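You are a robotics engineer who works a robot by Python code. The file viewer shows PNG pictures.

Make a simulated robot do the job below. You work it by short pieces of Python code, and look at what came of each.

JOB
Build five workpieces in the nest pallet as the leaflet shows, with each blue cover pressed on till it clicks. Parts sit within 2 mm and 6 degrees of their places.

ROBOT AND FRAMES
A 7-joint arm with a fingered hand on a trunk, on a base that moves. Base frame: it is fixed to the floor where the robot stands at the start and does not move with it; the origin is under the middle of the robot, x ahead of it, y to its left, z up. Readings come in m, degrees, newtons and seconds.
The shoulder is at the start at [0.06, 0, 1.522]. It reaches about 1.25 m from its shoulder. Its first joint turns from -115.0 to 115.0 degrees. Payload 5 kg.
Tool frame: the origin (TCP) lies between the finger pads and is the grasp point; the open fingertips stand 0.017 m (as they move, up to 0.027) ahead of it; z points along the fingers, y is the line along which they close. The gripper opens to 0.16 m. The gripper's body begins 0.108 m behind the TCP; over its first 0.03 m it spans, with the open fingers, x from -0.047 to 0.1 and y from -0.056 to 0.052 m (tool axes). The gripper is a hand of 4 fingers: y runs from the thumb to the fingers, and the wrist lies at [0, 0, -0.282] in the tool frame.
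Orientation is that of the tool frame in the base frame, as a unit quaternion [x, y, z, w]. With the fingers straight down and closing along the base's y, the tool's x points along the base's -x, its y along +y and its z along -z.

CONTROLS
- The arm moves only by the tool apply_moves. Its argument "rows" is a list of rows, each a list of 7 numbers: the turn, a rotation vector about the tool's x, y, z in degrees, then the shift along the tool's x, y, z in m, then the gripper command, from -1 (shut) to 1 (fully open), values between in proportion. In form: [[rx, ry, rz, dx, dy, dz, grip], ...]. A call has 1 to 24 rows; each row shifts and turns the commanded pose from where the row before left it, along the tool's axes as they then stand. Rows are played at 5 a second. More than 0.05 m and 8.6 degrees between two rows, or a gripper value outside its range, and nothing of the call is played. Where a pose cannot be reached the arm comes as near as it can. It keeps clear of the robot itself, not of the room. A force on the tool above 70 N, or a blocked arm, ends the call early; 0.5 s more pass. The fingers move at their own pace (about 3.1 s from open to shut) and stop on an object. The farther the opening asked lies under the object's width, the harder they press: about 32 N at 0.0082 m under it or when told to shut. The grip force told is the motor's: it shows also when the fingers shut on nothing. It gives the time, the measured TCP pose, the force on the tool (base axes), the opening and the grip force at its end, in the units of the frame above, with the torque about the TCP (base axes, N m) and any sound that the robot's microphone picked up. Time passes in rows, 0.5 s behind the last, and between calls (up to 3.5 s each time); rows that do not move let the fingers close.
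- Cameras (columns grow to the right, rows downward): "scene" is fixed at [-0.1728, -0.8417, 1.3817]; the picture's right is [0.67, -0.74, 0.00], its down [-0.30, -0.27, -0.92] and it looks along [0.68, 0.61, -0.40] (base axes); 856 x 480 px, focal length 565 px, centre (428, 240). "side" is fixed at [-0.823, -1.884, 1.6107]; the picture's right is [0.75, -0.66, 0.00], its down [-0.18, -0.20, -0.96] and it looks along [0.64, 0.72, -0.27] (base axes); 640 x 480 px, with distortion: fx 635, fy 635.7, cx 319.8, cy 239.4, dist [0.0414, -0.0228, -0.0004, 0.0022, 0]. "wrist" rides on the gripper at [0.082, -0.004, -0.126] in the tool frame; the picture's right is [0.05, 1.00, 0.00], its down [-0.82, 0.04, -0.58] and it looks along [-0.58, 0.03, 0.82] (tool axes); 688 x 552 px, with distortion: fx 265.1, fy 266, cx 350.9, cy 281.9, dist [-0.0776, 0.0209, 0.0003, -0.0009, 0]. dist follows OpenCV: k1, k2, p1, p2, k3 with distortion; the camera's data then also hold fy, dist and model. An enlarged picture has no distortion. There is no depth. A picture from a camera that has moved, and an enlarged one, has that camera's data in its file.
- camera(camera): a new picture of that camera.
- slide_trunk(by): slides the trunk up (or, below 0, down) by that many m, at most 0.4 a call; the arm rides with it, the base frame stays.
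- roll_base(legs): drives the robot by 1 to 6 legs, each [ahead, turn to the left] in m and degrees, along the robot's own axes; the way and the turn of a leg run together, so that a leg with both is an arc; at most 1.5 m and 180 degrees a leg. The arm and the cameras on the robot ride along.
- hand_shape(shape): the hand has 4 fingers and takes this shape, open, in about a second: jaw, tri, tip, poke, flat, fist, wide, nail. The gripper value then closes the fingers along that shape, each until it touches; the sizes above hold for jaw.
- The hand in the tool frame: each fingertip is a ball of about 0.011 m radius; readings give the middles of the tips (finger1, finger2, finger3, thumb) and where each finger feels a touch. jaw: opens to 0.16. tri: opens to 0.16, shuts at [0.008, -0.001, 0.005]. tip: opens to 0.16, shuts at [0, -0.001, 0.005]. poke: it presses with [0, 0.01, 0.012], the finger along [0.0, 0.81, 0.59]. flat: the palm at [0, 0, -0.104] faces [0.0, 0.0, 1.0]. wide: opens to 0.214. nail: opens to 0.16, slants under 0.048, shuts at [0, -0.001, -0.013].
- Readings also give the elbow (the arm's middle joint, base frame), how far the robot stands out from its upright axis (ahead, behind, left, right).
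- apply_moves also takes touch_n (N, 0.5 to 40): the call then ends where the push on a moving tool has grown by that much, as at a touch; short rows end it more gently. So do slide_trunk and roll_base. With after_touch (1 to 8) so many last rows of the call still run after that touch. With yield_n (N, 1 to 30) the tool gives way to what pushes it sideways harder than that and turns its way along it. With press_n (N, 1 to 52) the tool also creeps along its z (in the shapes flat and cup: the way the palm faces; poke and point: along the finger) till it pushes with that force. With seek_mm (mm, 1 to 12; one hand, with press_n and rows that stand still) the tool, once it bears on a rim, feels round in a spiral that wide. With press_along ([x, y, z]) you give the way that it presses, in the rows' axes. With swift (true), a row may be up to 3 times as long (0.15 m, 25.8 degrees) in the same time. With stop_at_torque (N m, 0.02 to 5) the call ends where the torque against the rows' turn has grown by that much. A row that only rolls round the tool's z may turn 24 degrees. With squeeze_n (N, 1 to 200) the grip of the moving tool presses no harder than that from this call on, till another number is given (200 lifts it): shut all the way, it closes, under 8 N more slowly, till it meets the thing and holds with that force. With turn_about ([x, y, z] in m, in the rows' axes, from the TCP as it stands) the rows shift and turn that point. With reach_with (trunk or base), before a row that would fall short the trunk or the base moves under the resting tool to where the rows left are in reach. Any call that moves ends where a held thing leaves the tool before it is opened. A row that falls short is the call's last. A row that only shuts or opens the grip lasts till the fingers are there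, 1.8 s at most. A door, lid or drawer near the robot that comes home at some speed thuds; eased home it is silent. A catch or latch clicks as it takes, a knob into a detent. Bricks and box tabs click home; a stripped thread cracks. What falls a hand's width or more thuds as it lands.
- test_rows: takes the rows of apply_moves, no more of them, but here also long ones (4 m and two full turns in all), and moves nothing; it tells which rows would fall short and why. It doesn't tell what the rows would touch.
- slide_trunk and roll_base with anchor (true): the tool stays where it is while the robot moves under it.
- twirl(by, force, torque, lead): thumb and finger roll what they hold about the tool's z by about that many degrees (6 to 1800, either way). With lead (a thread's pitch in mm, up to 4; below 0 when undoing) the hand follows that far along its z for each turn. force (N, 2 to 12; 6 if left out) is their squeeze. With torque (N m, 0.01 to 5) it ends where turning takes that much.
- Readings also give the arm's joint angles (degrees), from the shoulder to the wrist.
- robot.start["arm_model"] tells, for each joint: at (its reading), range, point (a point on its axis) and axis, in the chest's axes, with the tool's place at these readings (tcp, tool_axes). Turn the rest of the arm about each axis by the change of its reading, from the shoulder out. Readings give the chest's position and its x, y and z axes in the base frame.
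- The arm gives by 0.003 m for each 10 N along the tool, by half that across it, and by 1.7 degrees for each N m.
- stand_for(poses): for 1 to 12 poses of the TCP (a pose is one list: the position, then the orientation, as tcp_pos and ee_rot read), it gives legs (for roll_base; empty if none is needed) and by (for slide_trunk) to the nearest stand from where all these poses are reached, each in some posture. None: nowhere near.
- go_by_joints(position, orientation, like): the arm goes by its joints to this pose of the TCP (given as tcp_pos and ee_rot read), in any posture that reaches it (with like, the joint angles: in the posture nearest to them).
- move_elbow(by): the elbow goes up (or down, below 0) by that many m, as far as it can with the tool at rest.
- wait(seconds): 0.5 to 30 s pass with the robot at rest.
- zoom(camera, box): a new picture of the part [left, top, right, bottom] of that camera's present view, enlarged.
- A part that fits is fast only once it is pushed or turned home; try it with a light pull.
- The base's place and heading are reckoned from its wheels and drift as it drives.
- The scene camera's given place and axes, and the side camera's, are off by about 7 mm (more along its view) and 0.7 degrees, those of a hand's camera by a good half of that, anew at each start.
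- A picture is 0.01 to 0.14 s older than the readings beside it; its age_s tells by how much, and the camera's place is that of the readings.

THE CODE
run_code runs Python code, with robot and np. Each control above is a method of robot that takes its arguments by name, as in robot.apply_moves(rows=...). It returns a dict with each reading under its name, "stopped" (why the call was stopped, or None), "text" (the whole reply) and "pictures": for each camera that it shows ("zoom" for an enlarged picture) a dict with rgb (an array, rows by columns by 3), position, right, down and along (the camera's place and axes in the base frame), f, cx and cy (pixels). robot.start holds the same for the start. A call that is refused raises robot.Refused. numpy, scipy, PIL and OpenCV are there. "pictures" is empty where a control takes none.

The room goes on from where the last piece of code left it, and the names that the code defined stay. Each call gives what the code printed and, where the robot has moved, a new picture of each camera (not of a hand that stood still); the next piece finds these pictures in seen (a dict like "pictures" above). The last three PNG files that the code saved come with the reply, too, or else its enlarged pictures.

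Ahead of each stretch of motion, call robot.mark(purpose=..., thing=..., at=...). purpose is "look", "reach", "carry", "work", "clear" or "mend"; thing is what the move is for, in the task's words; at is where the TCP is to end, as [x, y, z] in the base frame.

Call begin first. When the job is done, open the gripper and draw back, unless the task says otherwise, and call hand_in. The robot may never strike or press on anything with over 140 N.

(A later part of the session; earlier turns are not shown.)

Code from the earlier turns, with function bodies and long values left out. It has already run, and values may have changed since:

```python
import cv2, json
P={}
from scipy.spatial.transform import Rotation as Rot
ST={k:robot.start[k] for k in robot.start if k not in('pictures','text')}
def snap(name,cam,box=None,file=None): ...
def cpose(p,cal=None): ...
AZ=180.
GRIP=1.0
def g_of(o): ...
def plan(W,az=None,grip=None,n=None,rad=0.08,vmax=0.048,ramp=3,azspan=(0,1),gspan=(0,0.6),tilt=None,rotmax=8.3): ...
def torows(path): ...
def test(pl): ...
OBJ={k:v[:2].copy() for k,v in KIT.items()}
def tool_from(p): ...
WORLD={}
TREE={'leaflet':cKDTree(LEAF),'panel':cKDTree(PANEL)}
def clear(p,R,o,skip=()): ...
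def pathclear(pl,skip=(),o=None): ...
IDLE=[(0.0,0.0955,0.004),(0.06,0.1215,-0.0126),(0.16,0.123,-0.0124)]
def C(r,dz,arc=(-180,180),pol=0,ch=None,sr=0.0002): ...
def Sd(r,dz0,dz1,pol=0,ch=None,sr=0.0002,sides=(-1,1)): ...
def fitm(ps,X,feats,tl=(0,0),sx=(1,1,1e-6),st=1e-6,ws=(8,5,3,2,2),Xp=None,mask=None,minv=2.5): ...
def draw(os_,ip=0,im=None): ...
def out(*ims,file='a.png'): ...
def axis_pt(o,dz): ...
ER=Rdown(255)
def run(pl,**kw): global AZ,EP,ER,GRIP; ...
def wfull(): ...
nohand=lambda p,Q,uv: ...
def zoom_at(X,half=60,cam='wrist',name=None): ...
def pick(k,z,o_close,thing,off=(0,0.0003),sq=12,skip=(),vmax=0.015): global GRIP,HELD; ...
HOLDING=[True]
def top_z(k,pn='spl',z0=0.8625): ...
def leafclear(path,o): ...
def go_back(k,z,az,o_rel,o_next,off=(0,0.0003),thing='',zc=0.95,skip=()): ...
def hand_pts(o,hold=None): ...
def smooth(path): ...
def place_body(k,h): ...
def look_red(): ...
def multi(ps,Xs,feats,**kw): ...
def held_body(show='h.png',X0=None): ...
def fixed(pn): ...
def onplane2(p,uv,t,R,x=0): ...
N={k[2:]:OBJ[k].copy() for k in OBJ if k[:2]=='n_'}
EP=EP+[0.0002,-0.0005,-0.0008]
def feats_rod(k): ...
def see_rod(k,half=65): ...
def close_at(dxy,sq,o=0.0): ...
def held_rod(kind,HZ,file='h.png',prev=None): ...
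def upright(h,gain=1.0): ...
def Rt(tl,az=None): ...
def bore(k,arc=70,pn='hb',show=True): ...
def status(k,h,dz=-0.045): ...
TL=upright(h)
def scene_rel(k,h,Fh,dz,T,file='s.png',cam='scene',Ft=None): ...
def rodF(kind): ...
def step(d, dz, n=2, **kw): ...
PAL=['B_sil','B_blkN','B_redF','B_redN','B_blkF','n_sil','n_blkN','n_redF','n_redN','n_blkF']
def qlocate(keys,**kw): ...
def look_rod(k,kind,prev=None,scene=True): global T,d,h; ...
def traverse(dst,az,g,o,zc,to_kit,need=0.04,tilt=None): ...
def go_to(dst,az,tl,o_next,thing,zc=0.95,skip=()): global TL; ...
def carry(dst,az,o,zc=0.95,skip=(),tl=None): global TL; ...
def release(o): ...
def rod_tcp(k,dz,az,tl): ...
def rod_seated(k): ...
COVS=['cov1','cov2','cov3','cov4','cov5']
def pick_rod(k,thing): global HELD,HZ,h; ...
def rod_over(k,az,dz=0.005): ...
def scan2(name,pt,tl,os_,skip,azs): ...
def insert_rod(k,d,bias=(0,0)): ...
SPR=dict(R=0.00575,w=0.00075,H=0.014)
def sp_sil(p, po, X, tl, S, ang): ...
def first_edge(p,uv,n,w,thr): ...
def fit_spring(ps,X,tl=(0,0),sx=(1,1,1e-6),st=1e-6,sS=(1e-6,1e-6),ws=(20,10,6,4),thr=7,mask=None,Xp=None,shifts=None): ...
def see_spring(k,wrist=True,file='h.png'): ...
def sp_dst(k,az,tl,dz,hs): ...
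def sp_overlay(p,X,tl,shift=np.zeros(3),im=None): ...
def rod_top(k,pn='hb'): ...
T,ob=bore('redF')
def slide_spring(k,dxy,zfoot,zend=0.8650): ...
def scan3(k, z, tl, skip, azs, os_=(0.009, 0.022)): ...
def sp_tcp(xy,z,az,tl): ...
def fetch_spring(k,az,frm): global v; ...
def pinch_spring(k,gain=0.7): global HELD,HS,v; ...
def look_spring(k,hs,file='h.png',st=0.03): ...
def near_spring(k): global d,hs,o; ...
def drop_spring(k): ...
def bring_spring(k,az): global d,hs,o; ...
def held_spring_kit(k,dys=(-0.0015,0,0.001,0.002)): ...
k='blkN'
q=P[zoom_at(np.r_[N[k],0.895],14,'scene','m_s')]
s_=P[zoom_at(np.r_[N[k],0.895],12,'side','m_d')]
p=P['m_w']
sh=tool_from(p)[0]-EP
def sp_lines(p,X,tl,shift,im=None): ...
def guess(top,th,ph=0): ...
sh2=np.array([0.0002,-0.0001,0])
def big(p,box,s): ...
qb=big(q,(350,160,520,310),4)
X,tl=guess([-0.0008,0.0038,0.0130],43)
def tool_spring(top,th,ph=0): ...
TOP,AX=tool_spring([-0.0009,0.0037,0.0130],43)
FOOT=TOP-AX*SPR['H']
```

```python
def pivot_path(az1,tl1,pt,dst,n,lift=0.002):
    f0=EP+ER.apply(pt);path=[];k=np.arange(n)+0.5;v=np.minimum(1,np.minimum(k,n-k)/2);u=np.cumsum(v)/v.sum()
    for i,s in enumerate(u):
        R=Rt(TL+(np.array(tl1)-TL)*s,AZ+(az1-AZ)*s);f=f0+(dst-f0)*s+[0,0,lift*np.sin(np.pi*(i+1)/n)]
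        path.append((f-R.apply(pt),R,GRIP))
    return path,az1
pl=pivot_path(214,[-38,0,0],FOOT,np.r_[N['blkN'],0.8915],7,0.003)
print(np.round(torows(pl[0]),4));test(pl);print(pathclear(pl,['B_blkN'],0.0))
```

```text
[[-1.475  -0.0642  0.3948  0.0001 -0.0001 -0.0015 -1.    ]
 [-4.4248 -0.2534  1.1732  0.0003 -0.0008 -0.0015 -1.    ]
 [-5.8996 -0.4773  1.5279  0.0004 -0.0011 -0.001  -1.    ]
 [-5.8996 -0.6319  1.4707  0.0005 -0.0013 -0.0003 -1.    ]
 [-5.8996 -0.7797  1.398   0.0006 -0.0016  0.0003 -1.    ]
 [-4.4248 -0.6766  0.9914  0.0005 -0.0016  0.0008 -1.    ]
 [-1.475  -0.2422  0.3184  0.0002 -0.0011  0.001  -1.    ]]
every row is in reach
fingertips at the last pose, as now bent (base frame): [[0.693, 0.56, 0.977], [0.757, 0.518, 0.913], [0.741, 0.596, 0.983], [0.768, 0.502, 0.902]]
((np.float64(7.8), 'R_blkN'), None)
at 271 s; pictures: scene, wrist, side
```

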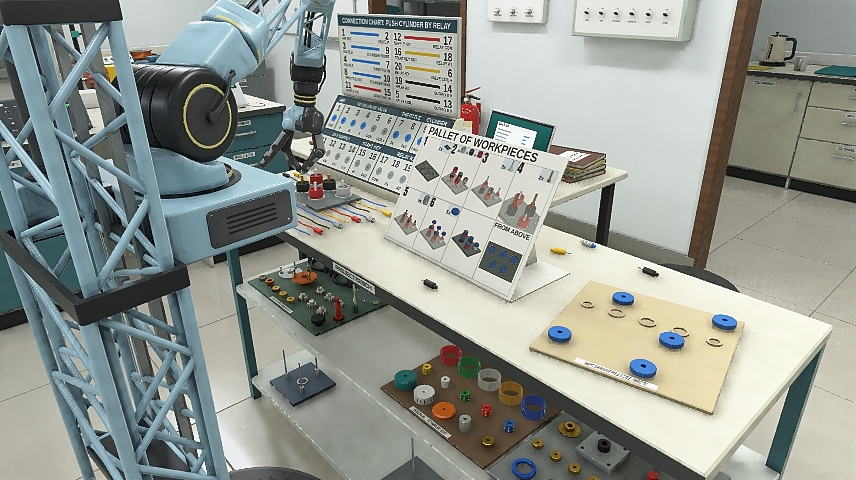

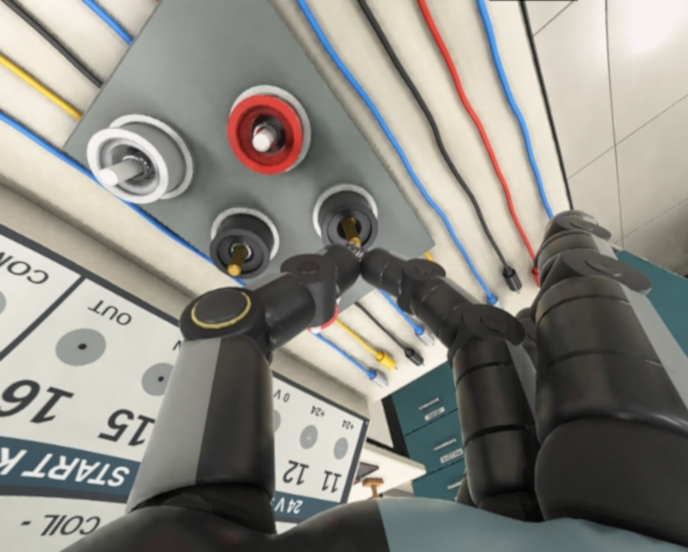

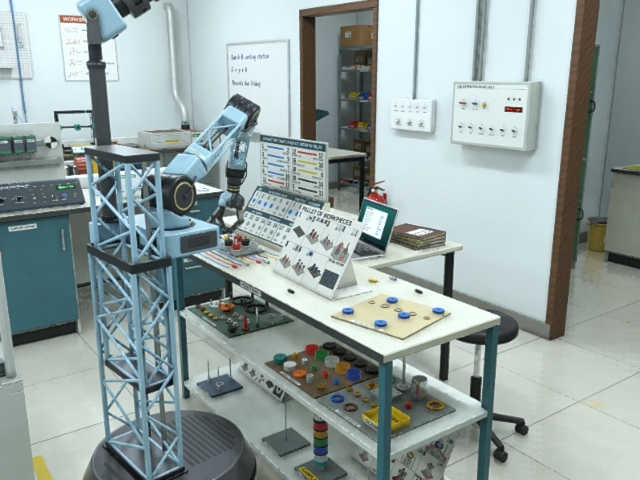

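```python
print({k:round(float((t.query(pl[0][-1][0]+pl[0][-1][1].apply(hand_pts(0)[:,:3]))[0]-hand_pts(0)[:,3]).min()),3) for k,t in TREE.items()})
robot.mark(purpose='mend',thing='spring',at=pl[0][-1][0].tolist())
r=run(pl);TL=np.array([-38.,0,0]);print(r['fingertips'])
def view_tilted(top,th,ph=0):
    global p,q,sh,sh2,T
    k='blkN';snap('hb','wrist',[314,205,404,277]);p=P['hb'];sh=tool_from(p)[0]-EP
    q=P[zoom_at(np.r_[N[k],0.886],30,'scene')]
    X,tl=guess(top,th,ph);qb=big(q,(343,150,513,300),4)
    out(sp_lines(p,X,tl,sh),sp_lines(qb,X,tl,sh2));out(p['rgb'],q['rgb'],file='b.png');print('foot',axis_pt(dict(X=X,tl=tl),-SPR['H']))
qlocate(PAL);view_tilted(TOP,43)
```

```text
{'leaflet': 0.227, 'panel': 0.107}
7 rows e [-0.1  0.8 -2.9] stop: None t 273.1 est [0.7629 0.5085 0.9133] read [0.7629 0.5092 0.9107] rot [0.11 0.02 0.14] F [-0.6, 0.2, 0.8] T [-0.04, -0.05, 0.01] open 0.0022 5.4 q [2.0, 69.4, 51.1, 85.0, -13.4, 44.3, -88.8]
    ['touch: [-, [-0.0001, 0.0074, 0.0165], -, [0.0001, -0.0035, 0.0102]]']
[[0.0299, 0.1044, 0.0], [-0.0005, 0.0102, 0.0054], [-0.0295, 0.1111, -0.0032], [-0.0007, -0.0118, 0.0036]]
6 marks; locate: est [0.7629 0.5085 0.9133] -> [0.7631 0.5099 0.9124] res [ 0.3   0.
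foot [0.7585 0.5184 0.8903]
at 273 s; pictures: scene, wrist, side, a.png, b.png
```

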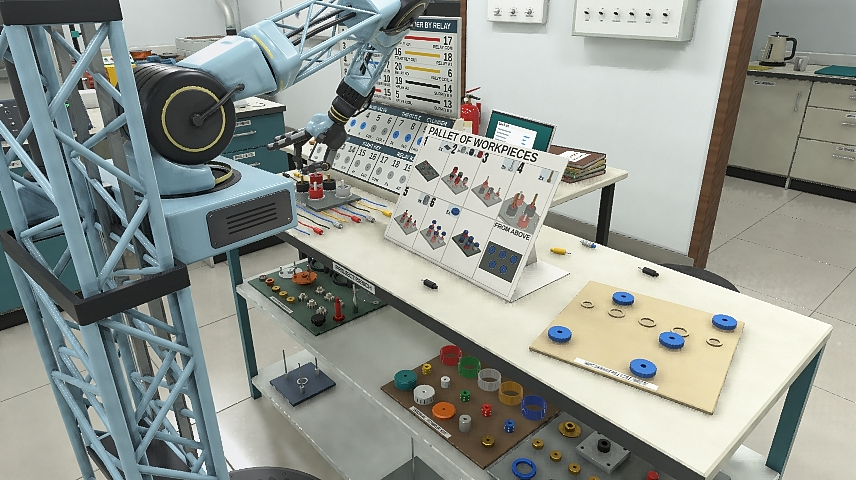

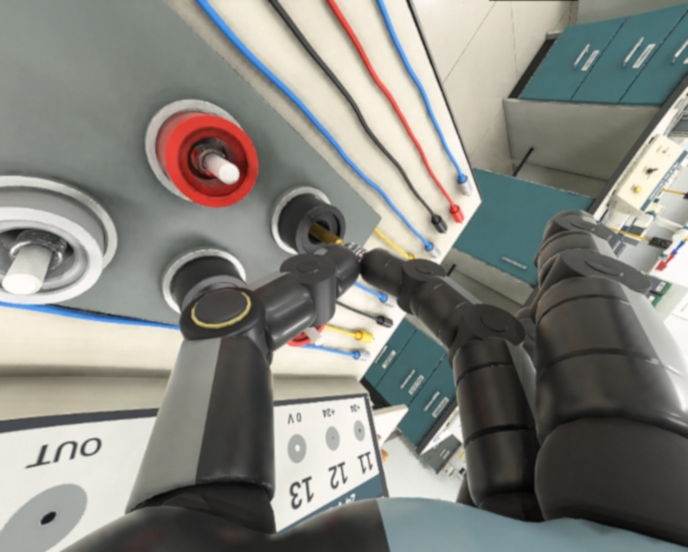

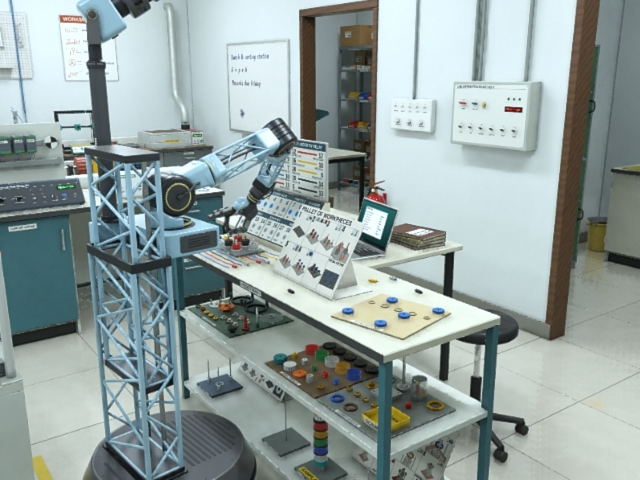

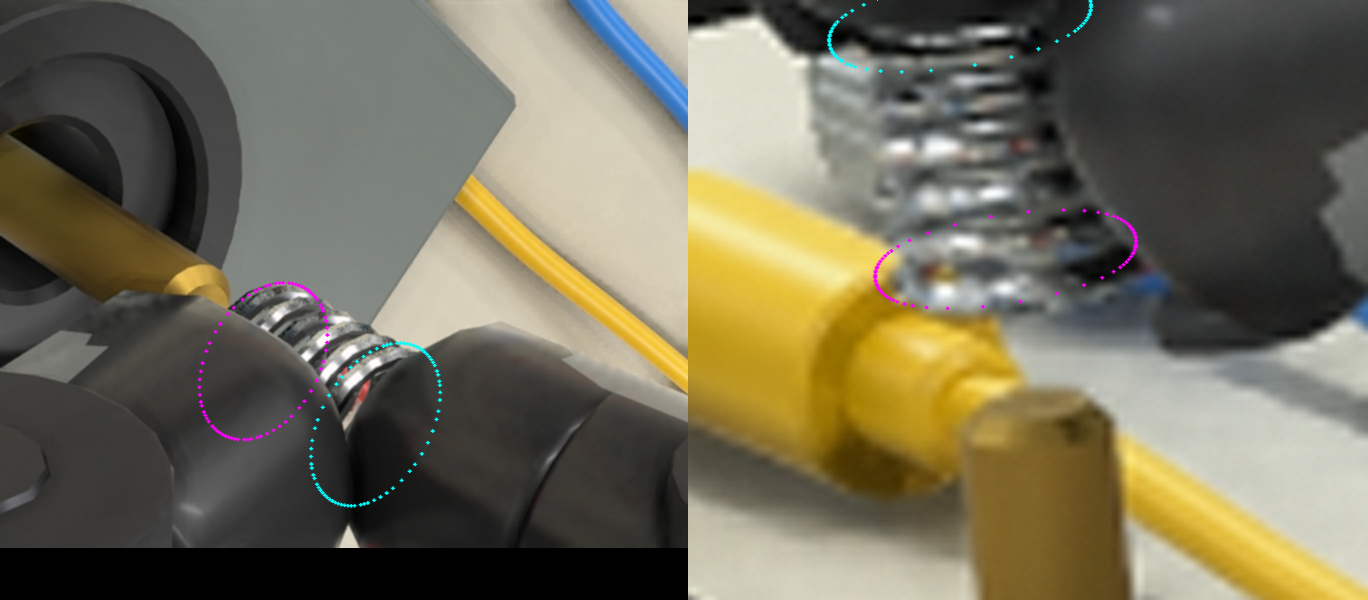

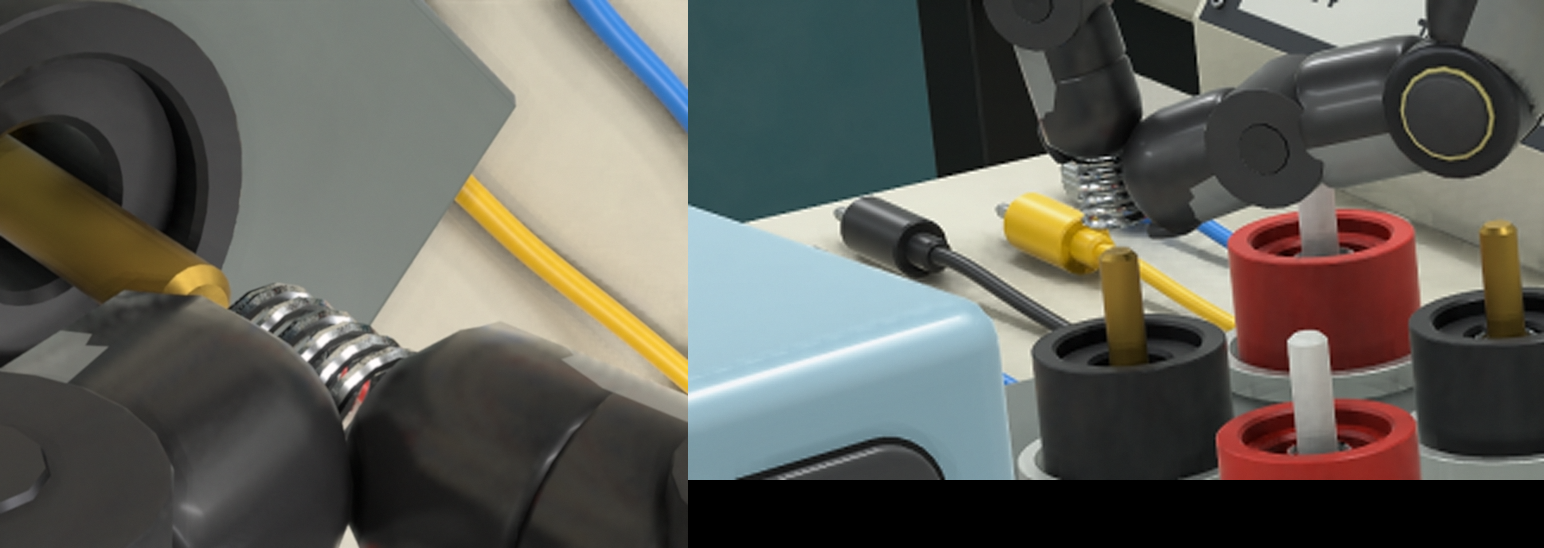

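```python
def look_tilted():
    global p,q,sh,T
    k='blkN';snap('hb','wrist',[280,195,390,283]);p=P['hb'];sh=tool_from(p)[0]-EP
    T,ob=bore(k)
    orod=fitm(p,np.r_[T[:2],0.8837]+sh,[C(0.00393,-0.0012,(100,260)),Sd(0.00395,-0.003,-0.02),C(0.0027,0,(-180,180))],sx=(0.001,0.001,0.0002),st=0.005,ws=(6,4,3,2),minv=1.2,mask=nohand);print('rod',np.round((orod['X']-sh)*1000,2),orod['n'],'bore',np.round(T*1000,2))
    q=P[zoom_at(np.r_[N[k],0.886],30,'scene')]
    os_=fitm(q,np.r_[N[k],0.8636],[C(0.0200,0,(-85,85)),C(0.0157,0,(-60,60)),Sd(0.02,-0.003,-0.012),Sd(0.00395,0.004,0.014)],sx=(0.0006,0.0006,0.001),ws=(6,4,3,2),minv=1.2);s2=os_['X']-T;print('scene shift',np.round(s2*1000,2))
    X,tl=guess(TOP,43);qb=big(q,(343,165,513,315),4)
    f=axis_pt(dict(X=X,tl=tl),-SPR['H']);print('foot-bore',np.round((f-T)*1000,2),'top-bore',np.round((X-T)*1000,2))
    out(draw(orod,0,draw(ob,0,sp_lines(p,X,tl,sh))),sp_lines(qb,X,tl,s2));return f,X,T
f,X,T=look_tilted()
```

```text
bore blkN X [758.21 516.94 863.6 ] tilt [-0.  0.] dr [-0.26  0.43  0.18] sd [0.04 0.09 0.  ] [0. 0.] [(31, 50), (23, 35), (24, 27)]
rod [757.94 517.05 883.7 ] [(0, 20), (18, 28), (0, 45)] bore [758.21 517.06 863.62]
scene shift [ 0.32 -0.26 -0.02]
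foot-bore [ 0.25  1.36 26.67] top-bore [-0.44  2.39 40.82]
at 273 s; pictures: a.png
```

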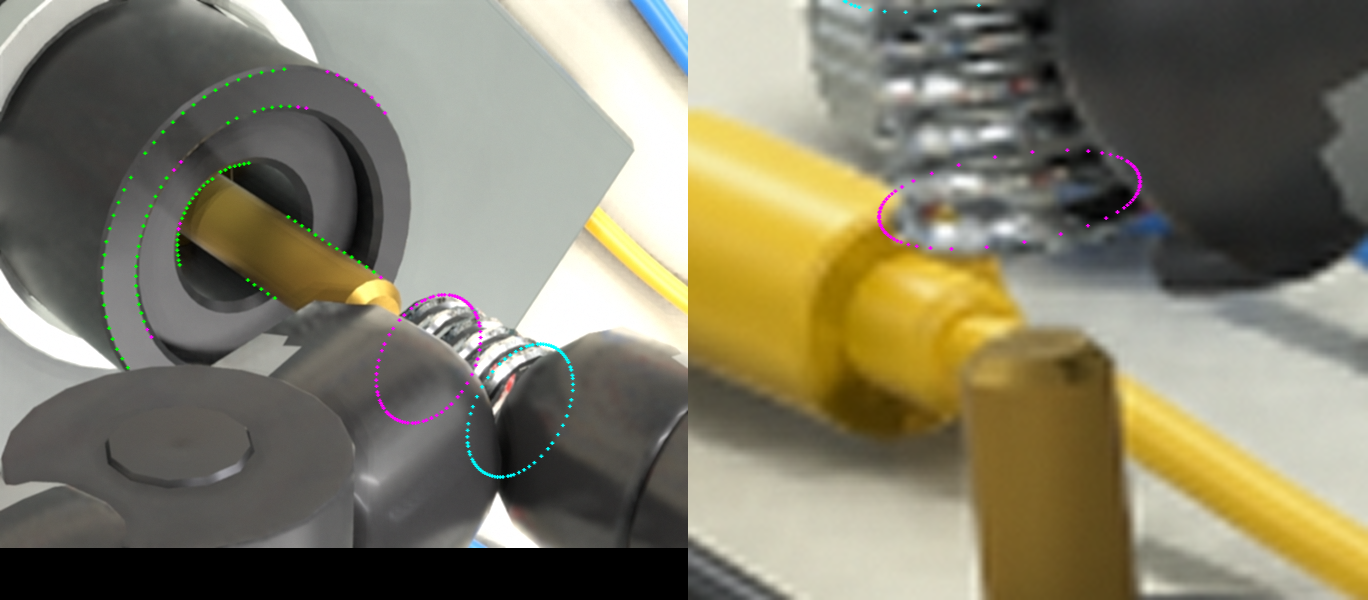

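```python
robot.mark(purpose='mend',thing='spring',at=(EP+[-0.0005,-0.0012,-0.014]).tolist())
r=step(np.array([0.0005,0.0012,0.0063]),0.0010,n=3)
qlocate(PAL);f,X,T=look_tilted()
```

```text
3 rows e [ 1.5 -1.3 -1.1] stop: None t 274.0 est [0.7628 0.5086 0.907 ] read [0.7641 0.5074 0.906 ] rot [-0.09  0.08  0.11] F [-0.3, -0.1, 0.6] T [0.03, 0.0, 0.03] open 0.0022 4.7 q [2.1, 69.9, 51.0, 84.9, -13.5, 44.2, -89.1]
    ['touch: [-, [0.0005, 0.008, 0.0158], -, [-0.0004, -0.0044, 0.0109]]']
6 marks; locate: est [0.7628 0.5086 0.907 ] -> [0.7635 0.5091 0.9069] res [ 0.43  0.
bore blkN X [758.28 516.75 863.6 ] tilt [-0. -0.] dr [-0.01  0.11 -0.16] sd [0.04 0.08 0.  ] [0. 0.] [(37, 50), (13, 35), (24, 27)]
rod [757.98 516.74 883.7 ] [(0, 20), (15, 28), (0, 45)] bore [758.39 516.74 863.58]
scene shift [0.14 0.06 0.01]
foot-bore [ 0.48  0.89 21.24] top-bore [-0.22  1.92 35.38]
at 274 s; pictures: scene, wrist, side, a.png
```

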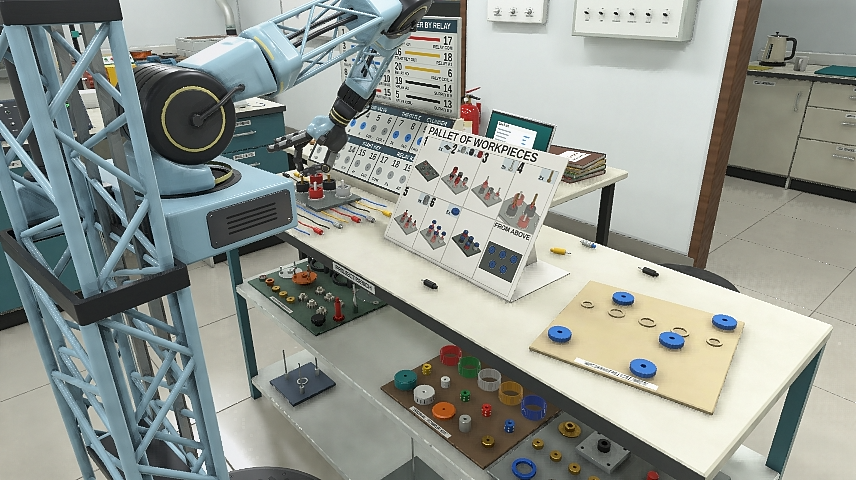

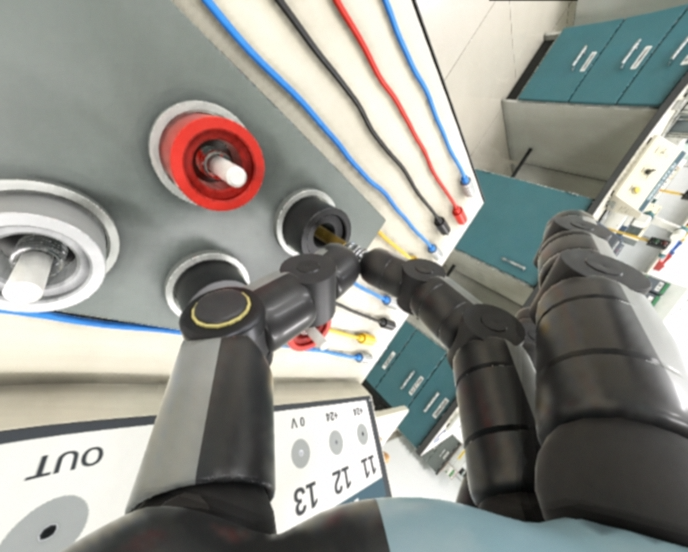

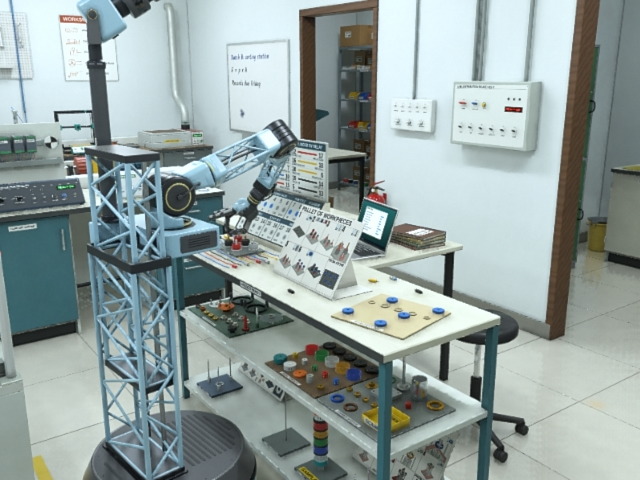

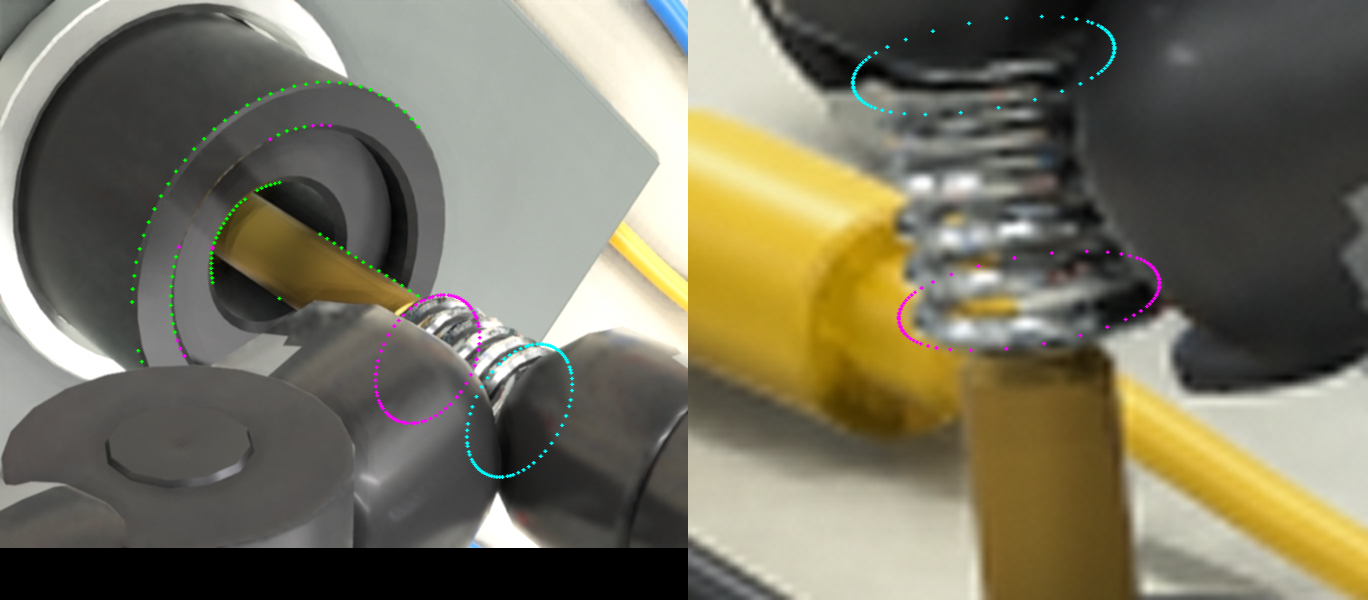

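```python
t=EP+[-0.0005,-0.0006,-0.0100]
robot.mark(purpose='carry',thing='spring',at=t.tolist())
r=run(plan([np.r_[t[:2],EP[2]-0.0008],t],n=5,ramp=2,tilt=TL,rad=0.0005),touch_n=3)
qlocate(PAL);f,X,T=look_tilted()
```

```text
5 rows e [-0.1 -2.5 -0.2] stop: None t 275.3 est [0.763  0.5082 0.8969] read [0.763  0.506  0.8967] rot [-0.05  0.02  0.08] F [0.2, 0.3, -0.9] T [0.01, -0.04, 0.02] open 0.0022 5.2 q [2.1, 70.5, 50.7, 84.9, -13.8, 43.7, -89.4]
    ['touch: [-, [-0.0002, 0.0075, 0.0158], -, [0.0009, -0.0034, 0.0099]]']
6 marks; locate: est [0.763  0.5082 0.8969] -> [0.7627 0.5074 0.897 ] res [ 0.53  0.
bore blkN X [758.48 516.84 863.6 ] tilt [ 0. -0.] dr [ 0.09 -0.23 -0.08] sd [0.07 0.09 0.  ] [0. 0.] [(32, 50), (12, 35), (19, 27)]
rod [758.51 516.84 883.7 ] [(0, 20), (0, 28), (0, 45)] bore [758.51 516.84 863.59]
scene shift [ 0.08 -0.07  0.04]
foot-bore [-0.48 -0.88 11.25] top-bore [-1.18  0.15 25.4 ]
at 275 s; pictures: scene, wrist, side, a.png
```

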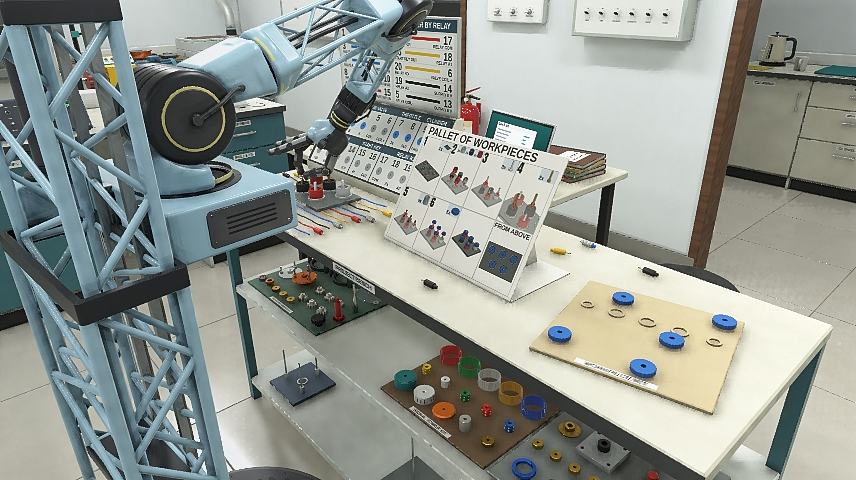

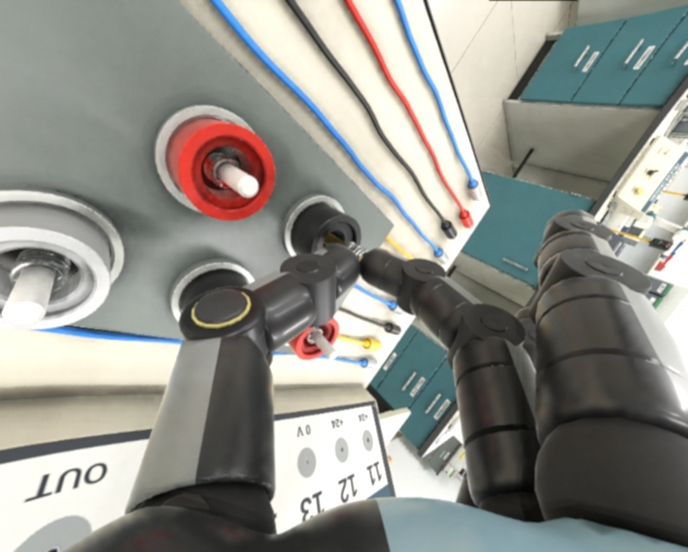

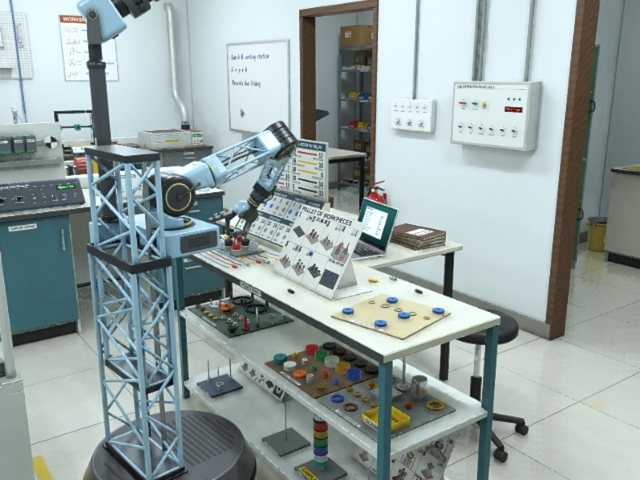

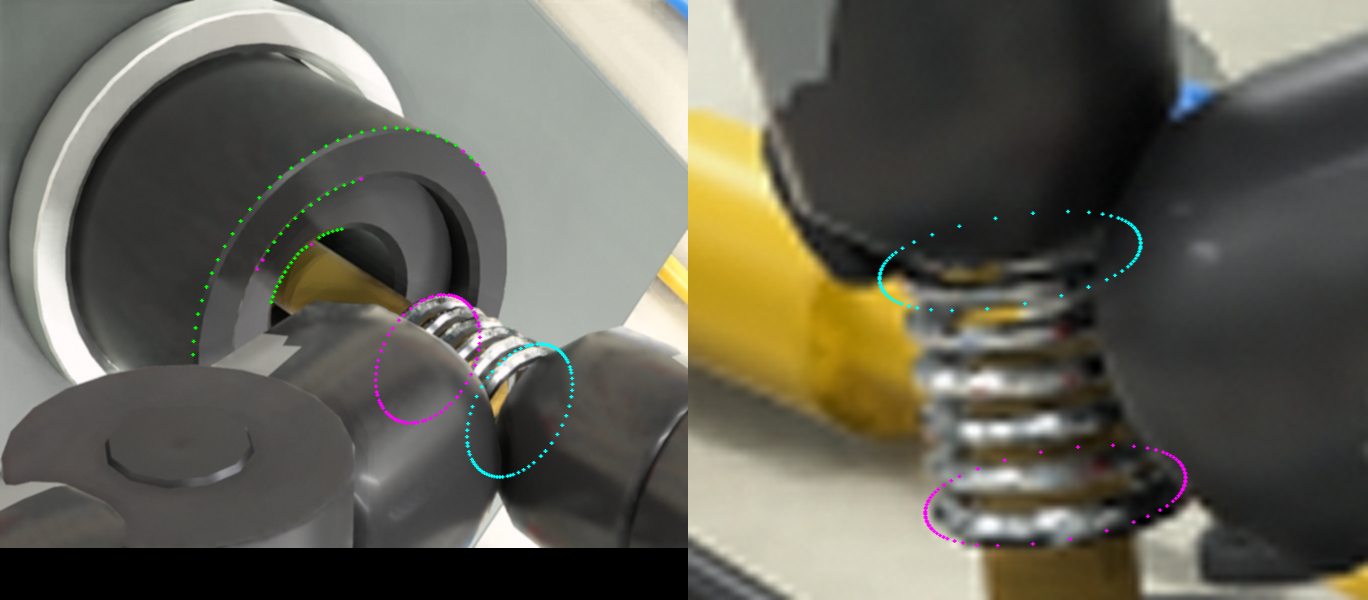

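```python
release(0.011)
snap('pl','wrist',[290,195,400,283]);pn=zoom_at(np.r_[N['blkN'],0.872],30,'scene');out(P['pl']['rgb'],P[pn]['rgb'])
```

```text
grip stop: None t 276.9 est [0.7627 0.5074 0.897 ] read [0.7629 0.5058 0.8966] rot [-0.05  0.01  0.08] F [0.7, -0.8, 0.3] T [0.02, 0.04, 0.01] open 0.0116 0.0 q [2.1, 70.5, 50.7, 84.9, -13.8, 43.7, -89.4]
    ['mean force: [0.21, -0.13, -0.05]']
    tips [[0.0298, 0.1151, -0.0059], [-0.0003, 0.0151, 0.0053], [-0.0297, 0.1178, -0.008], [0.0003, -0.0188, 0.0038]]
at 277 s; pictures: scene, wrist, side, a.png
```

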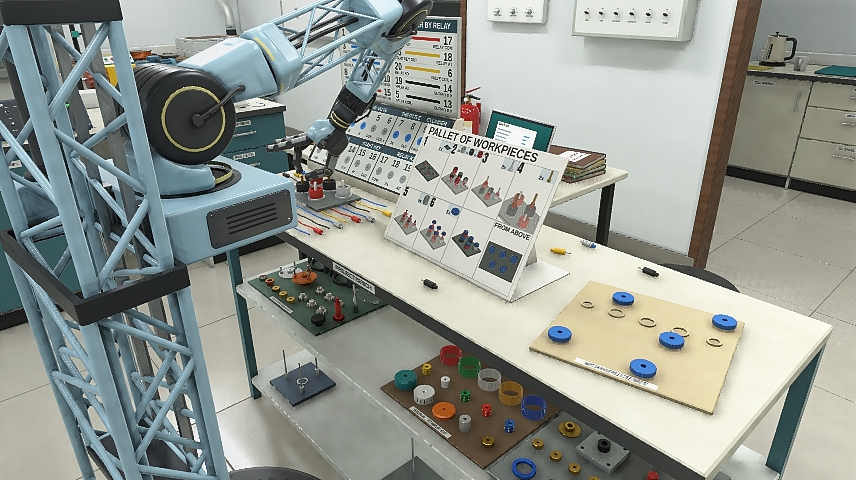

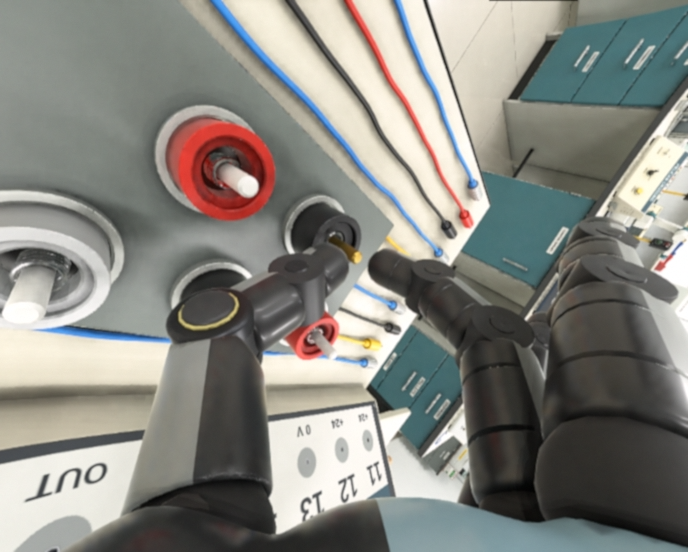

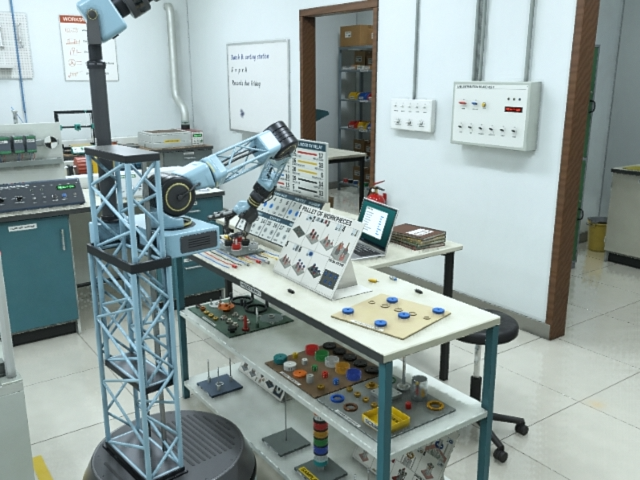

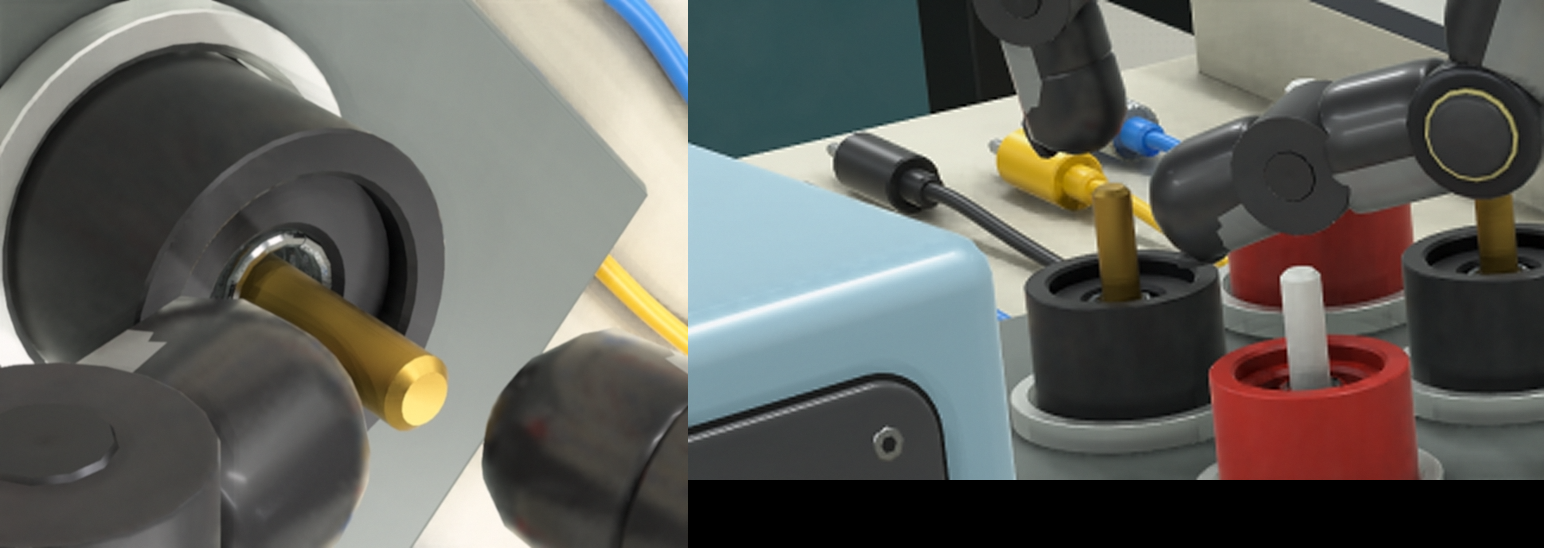

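```python
print(IDLE)
CV_T=[-1.0,0,0];CPIN=np.array([0.0005,0.0,0.0068])   # cover's top centre in the tool
def scanc(name,pt,skip,azs,os_=(0.036,0.052)):
    res=[]
    for a in azs:
        R=Rt(CV_T,a);t=pt-R.apply(CPIN);HOLDING[0]=False
        c=min(clear(t+[0,0,dz],R,o,skip)[0] for dz in(0,0.015,0.03,0.06) for o in os_)
        HOLDING[0]=True;c2=min(clear(t+[0,0,dz],R,os_[0],skip)[0] for dz in(0,0.015,0.03,0.06));HOLDING[0]=False
        res.append('%d:%d/%d'%(a,c,c2))
    print(name,' '.join(res))
for k in COVS: scanc(k,np.r_[OBJ[k],0.8407],[k],range(130,241,10))
W0=dict(WORLD)
for k in N: WORLD['B_'+k]=(N[k],0.02,0.8717)
for k in N: scanc(k,np.r_[N[k],0.8716],['B_'+k,'R_'+k,'ring_'+k],range(150,296,8))
WORLD.update(W0)
```

```text
[(0.0, 0.0955, 0.004), (0.06, 0.1215, -0.0126), (0.16, 0.123, -0.0124)]
cov1 130:23/21 140:17/35 150:22/38 160:21/43 170:16/37 180:27/36 190:43/45 200:59/57 210:75/73 220:82/85 230:76/81 240:72/77
cov2 130:17/13 140:31/30 150:20/24 160:5/17 170:3/17 180:14/28 190:4/18 200:4/16 210:18/22 220:34/35 230:43/47 240:37/42
cov3 130:2/4 140:4/1 150:7/-3 160:1/5 170:7/4 180:7/-3 190:11/2 200:16/14 210:12/14 220:9/9 230:5/5 240:0/-7
cov4 130:1/3 140:6/7 150:12/12 160:13/17 170:15/22 180:13/27 190:13/20 200:16/11 210:15/6 220:11/7 230:10/13 240:9/8
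cov5 130:16/20 140:22/24 150:29/29 160:35/35 170:30/40 180:23/27 190:16/15 200:7/6 210:7/0 220:6/0 230:0/-2 240:0/3
redF 150:10/16 158:6/13 166:5/12 174:4/12 182:5/12 190:8/14 198:11/17 206:16/20 214:21/24 222:26/28 230:32/32 238:32/27 246:27/17 254:22/7 262:16/-1 270:12/-6 278:9/-6 286:7/-2 294:6/2
blkF 150:10/-4 158:7/-5 166:5/-2 174:4/3 182:6/-3 190:8/-5 198:11/-3 206:15/-3 214:11/-6 222:8/-6 230:7/0 238:7/0 246:8/-5 254:11/-6 262:15/-2 270:12/-6 278:9/-6 286:7/-2 294:6/2
sil 150:11/-4 158:4/-5 166:6/-2 174:5/3 182:0/-3 190:-3/-5 198:0/-3 206:5/-3 214:0/-6 222:0/-5 230:6/0 238:7/0 246:8/-5 254:11/-6 262:15/-2 270:20/5 278:25/14 286:30/24 294:32/33
blkN 150:10/7 158:6/13 166:5/12 174:4/12 182:5/12 190:8/14 198:11/17 206:14/19 214:10/16 222:7/14 230:6/13 238:6/14 246:8/15 254:11/17 262:15/20 270:11/17 278:8/15 286:6/14 294:6/13
redN 150:0/-4 158:-1/-5 166:1/-2 174:5/4 182:6/-2 190:8/-5 198:11/-3 206:14/2 214:10/11 222:7/14 230:6/13 238:6/14 246:8/15 254:11/17 262:15/20 270:11/17 278:8/15 286:6/14 294:6/13
at 277 s; pictures: none, as the robot has not moved
```

```python
W0=dict(WORLD)
for k in ['blkF','sil','redF','blkN','redN']:
    scanc(k,np.r_[N[k],0.8716],['B_'+k,'R_'+k,'ring_'+k],list(range(200,290,4)),(0.036,0.05));WORLD['B_'+k]=(N[k],0.02,0.8717)
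WORLD.update(W0)
CV_T0=CV_T;CV_T=[-4,0,0]
for k in ['blkF','sil']: scanc(k,np.r_[N[k],0.8716],['B_'+k,'R_'+k,'ring_'+k],list(range(226,246,2)),(0.036,0.05))
CV_T=CV_T0
scanc('blkF',np.r_[N['blkF'],0.8716],['B_blkF','R_blkF','ring_blkF'],list(range(20,150,6)),(0.036,0.05))
```

```text
blkF 200:16/3 204:18/3 208:18/2 212:16/1 216:15/1 220:14/1 224:13/1 228:12/3 232:12/6 236:12/6 240:12/3 244:13/1 248:14/1 252:15/1 256:16/1 260:18/2 264:19/3 268:17/1 272:16/1 276:14/1 280:13/1 284:13/2 288:12/4
sil 200:8/-2 204:13/0 208:8/2 212:4/1 216:-2/1 220:0/1 224:3/1 228:8/3 232:12/6 236:12/5 240:12/3 244:13/1 248:14/1 252:15/1 256:16/1 260:18/2 264:20/4 268:22/7 272:24/11 276:26/15 280:28/20 284:31/25 288:33/30
redF 200:13/18 204:15/19 208:18/21 212:20/23 216:23/25 220:25/27 224:28/29 228:30/31 232:33/34 236:35/32 240:32/27 244:30/22 248:28/17 252:26/13 256:23/9 260:21/5 264:19/3 268:17/1 272:16/1 276:15/1 280:13/1 284:13/2 288:12/4
blkN 200:15/20 204:15/20 208:13/18 212:12/17 216:10/16 220:9/15 224:8/14 228:7/14 232:7/13 236:7/13 240:7/14 244:8/14 248:9/15 252:11/16 256:13/17 260:14/19 264:15/19 268:13/17 272:11/16 276:9/15 280:8/14 284:8/14 288:7/13
redN 200:13/-2 204:15/0 208:13/4 212:11/8 216:10/13 220:9/15 224:8/14 228:7/14 232:7/13 236:7/13 240:7/14 244:8/14 248:9/15 252:11/16 256:13/17 260:15/19 264:15/19 268:13/17 272:11/16 276:9/15 280:8/14 284:7/14 288:7/13
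blkF 226:14/7 228:14/7 230:13/8 232:13/9 234:13/11 236:13/9 238:13/8 240:14/7 242:14/7 244:14/6
sil 226:10/6 228:12/7 230:13/8 232:13/9 234:13/11 236:13/9 238:13/8 240:14/7 242:14/7 244:14/6
blkF 20:15/3 26:17/6 32:14/12 38:12/18 44:9/17 50:1/15 56:1/13 62:1/10 68:0/11 74:-1/10 80:1/13 86:0/12 92:0/11 98:1/10 104:-1/9 110:0/11 116:4/13 122:5/17 128:9/18 134:15/12 140:17/6 146:15/3
at 277 s; pictures: none, as the robot has not moved
```

```python
ZC=0.8407
def cv_tcp(xy,ztop,az,tl): return np.r_[xy,ztop]-Rt(tl,az).apply(CPIN)
dst=cv_tcp(OBJ['cov1'],ZC+0.020,222,CV_T)
HOLDING[0]=False
pl=traverse(dst,222,g_of(0.05),0.05,0.95,True,tilt=CV_T);test(pl)
print([clear(p_,R_,0.08*(g_+1),['B_blkN']) for p_,R_,g_ in pl[0][:9]])
print(np.round([p_ for p_,_,_ in pl[0][:5]],4))
```

```text
path 1.075 via [0.66, 0.22] [0.59, -0.31] (0.18, 0.82) fixture clearance 0.0432
every row is in reach
fingertips at the last pose, as now bent (base frame): [[0.487, -0.385, 0.875], [0.576, -0.439, 0.862], [0.53, -0.343, 0.877], [0.598, -0.464, 0.863]]
[(np.float64(6.1), 'R_blkN'), (np.float64(13.6), 'R_blkN'), (np.float64(32.7), 'R_blkN'), (np.float64(37.3), 'R_redN'), (np.float64(43.4), 'R_redN'), (np.float64(86.2), 'B_redN'), (np.float64(107.6), 'leaflet'), (np.float64(84.7), 'leaflet'), (np.float64(53.4), 'leaflet')]
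[[0.7627 0.5074 0.902 ]
 [0.7625 0.5068 0.917 ]
 [0.759  0.4971 0.9394]
 [0.7482 0.4668 0.9513]
 [0.733  0.4243 0.9529]]
at 277 s; pictures: scene, wrist, side
```

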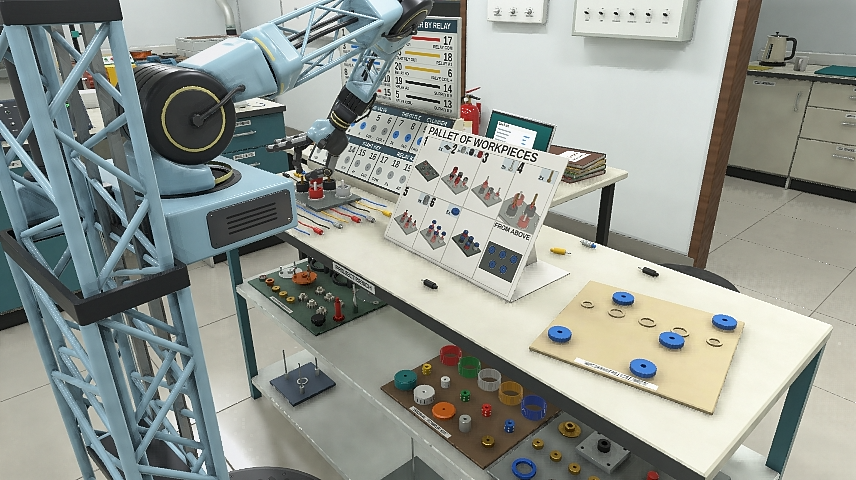

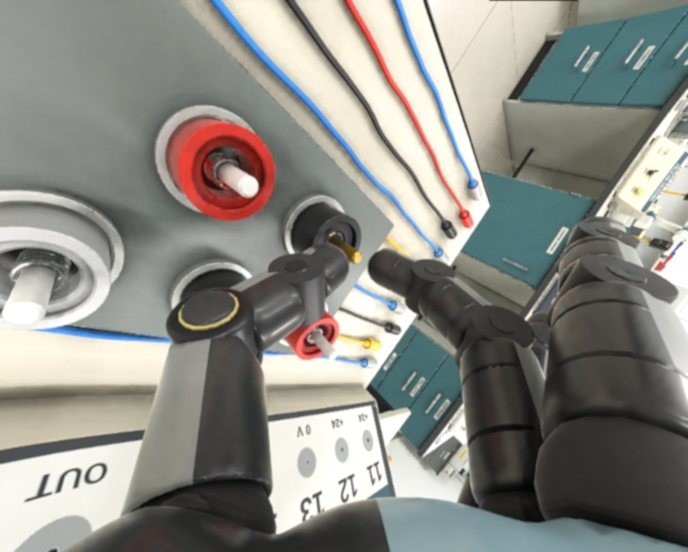

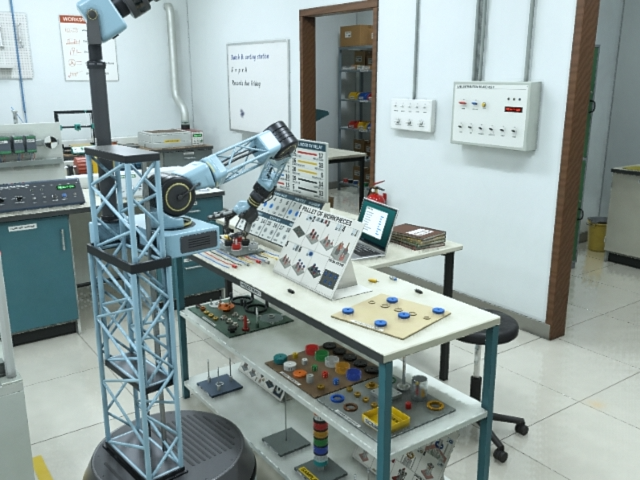

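```python
print(ST.get('elbow'))
r=go_to(dst,222,CV_T,0.05,'blue cover',skip=['R_blkN','B_blkN']);print(r['fingertips'])
qlocate(COVS)
wfull();a=zoom_at(np.r_[OBJ['cov1'],0.838],70,name='cw');b=zoom_at(np.r_[OBJ['cov1'],0.850],40,'scene',name='cs')
out(P[a]['rgb'],P[b]['rgb'])
```

```text
[0.6717, 0.0196, 1.3623]
path 1.075 via [0.66, 0.22] [0.59, -0.31] (0.18, 0.82) fixture clearance 0.0432
clearance (np.float64(14.0), 'cov1')
24 rows swift e [-3.   0.1  0.2] stop: None t 282.2 est [ 0.585  -0.4494  0.8677] read [ 0.5849 -0.4494  0.8677] rot [-0.14 -0.24  0.2 ] F [-0.4, -0.1, 0.2] T [-0.01, 0.02, -0.01] open 0.0499 0.0 q [75.3, 49.6, 33.4, 112.3, -47.8, 34.2, -141.0]
[[0.03, 0.1254, -0.0154], [0.0001, 0.035, 0.0057], [-0.0293, 0.1252, -0.0148], [-0.0002, -0.0367, 0.004]]
3 marks; locate: est [ 0.585  -0.4494  0.8677] -> [ 0.5853 -0.4497  0.867 ] res [-0.
at 282 s; pictures: scene, wrist, side, a.png
```

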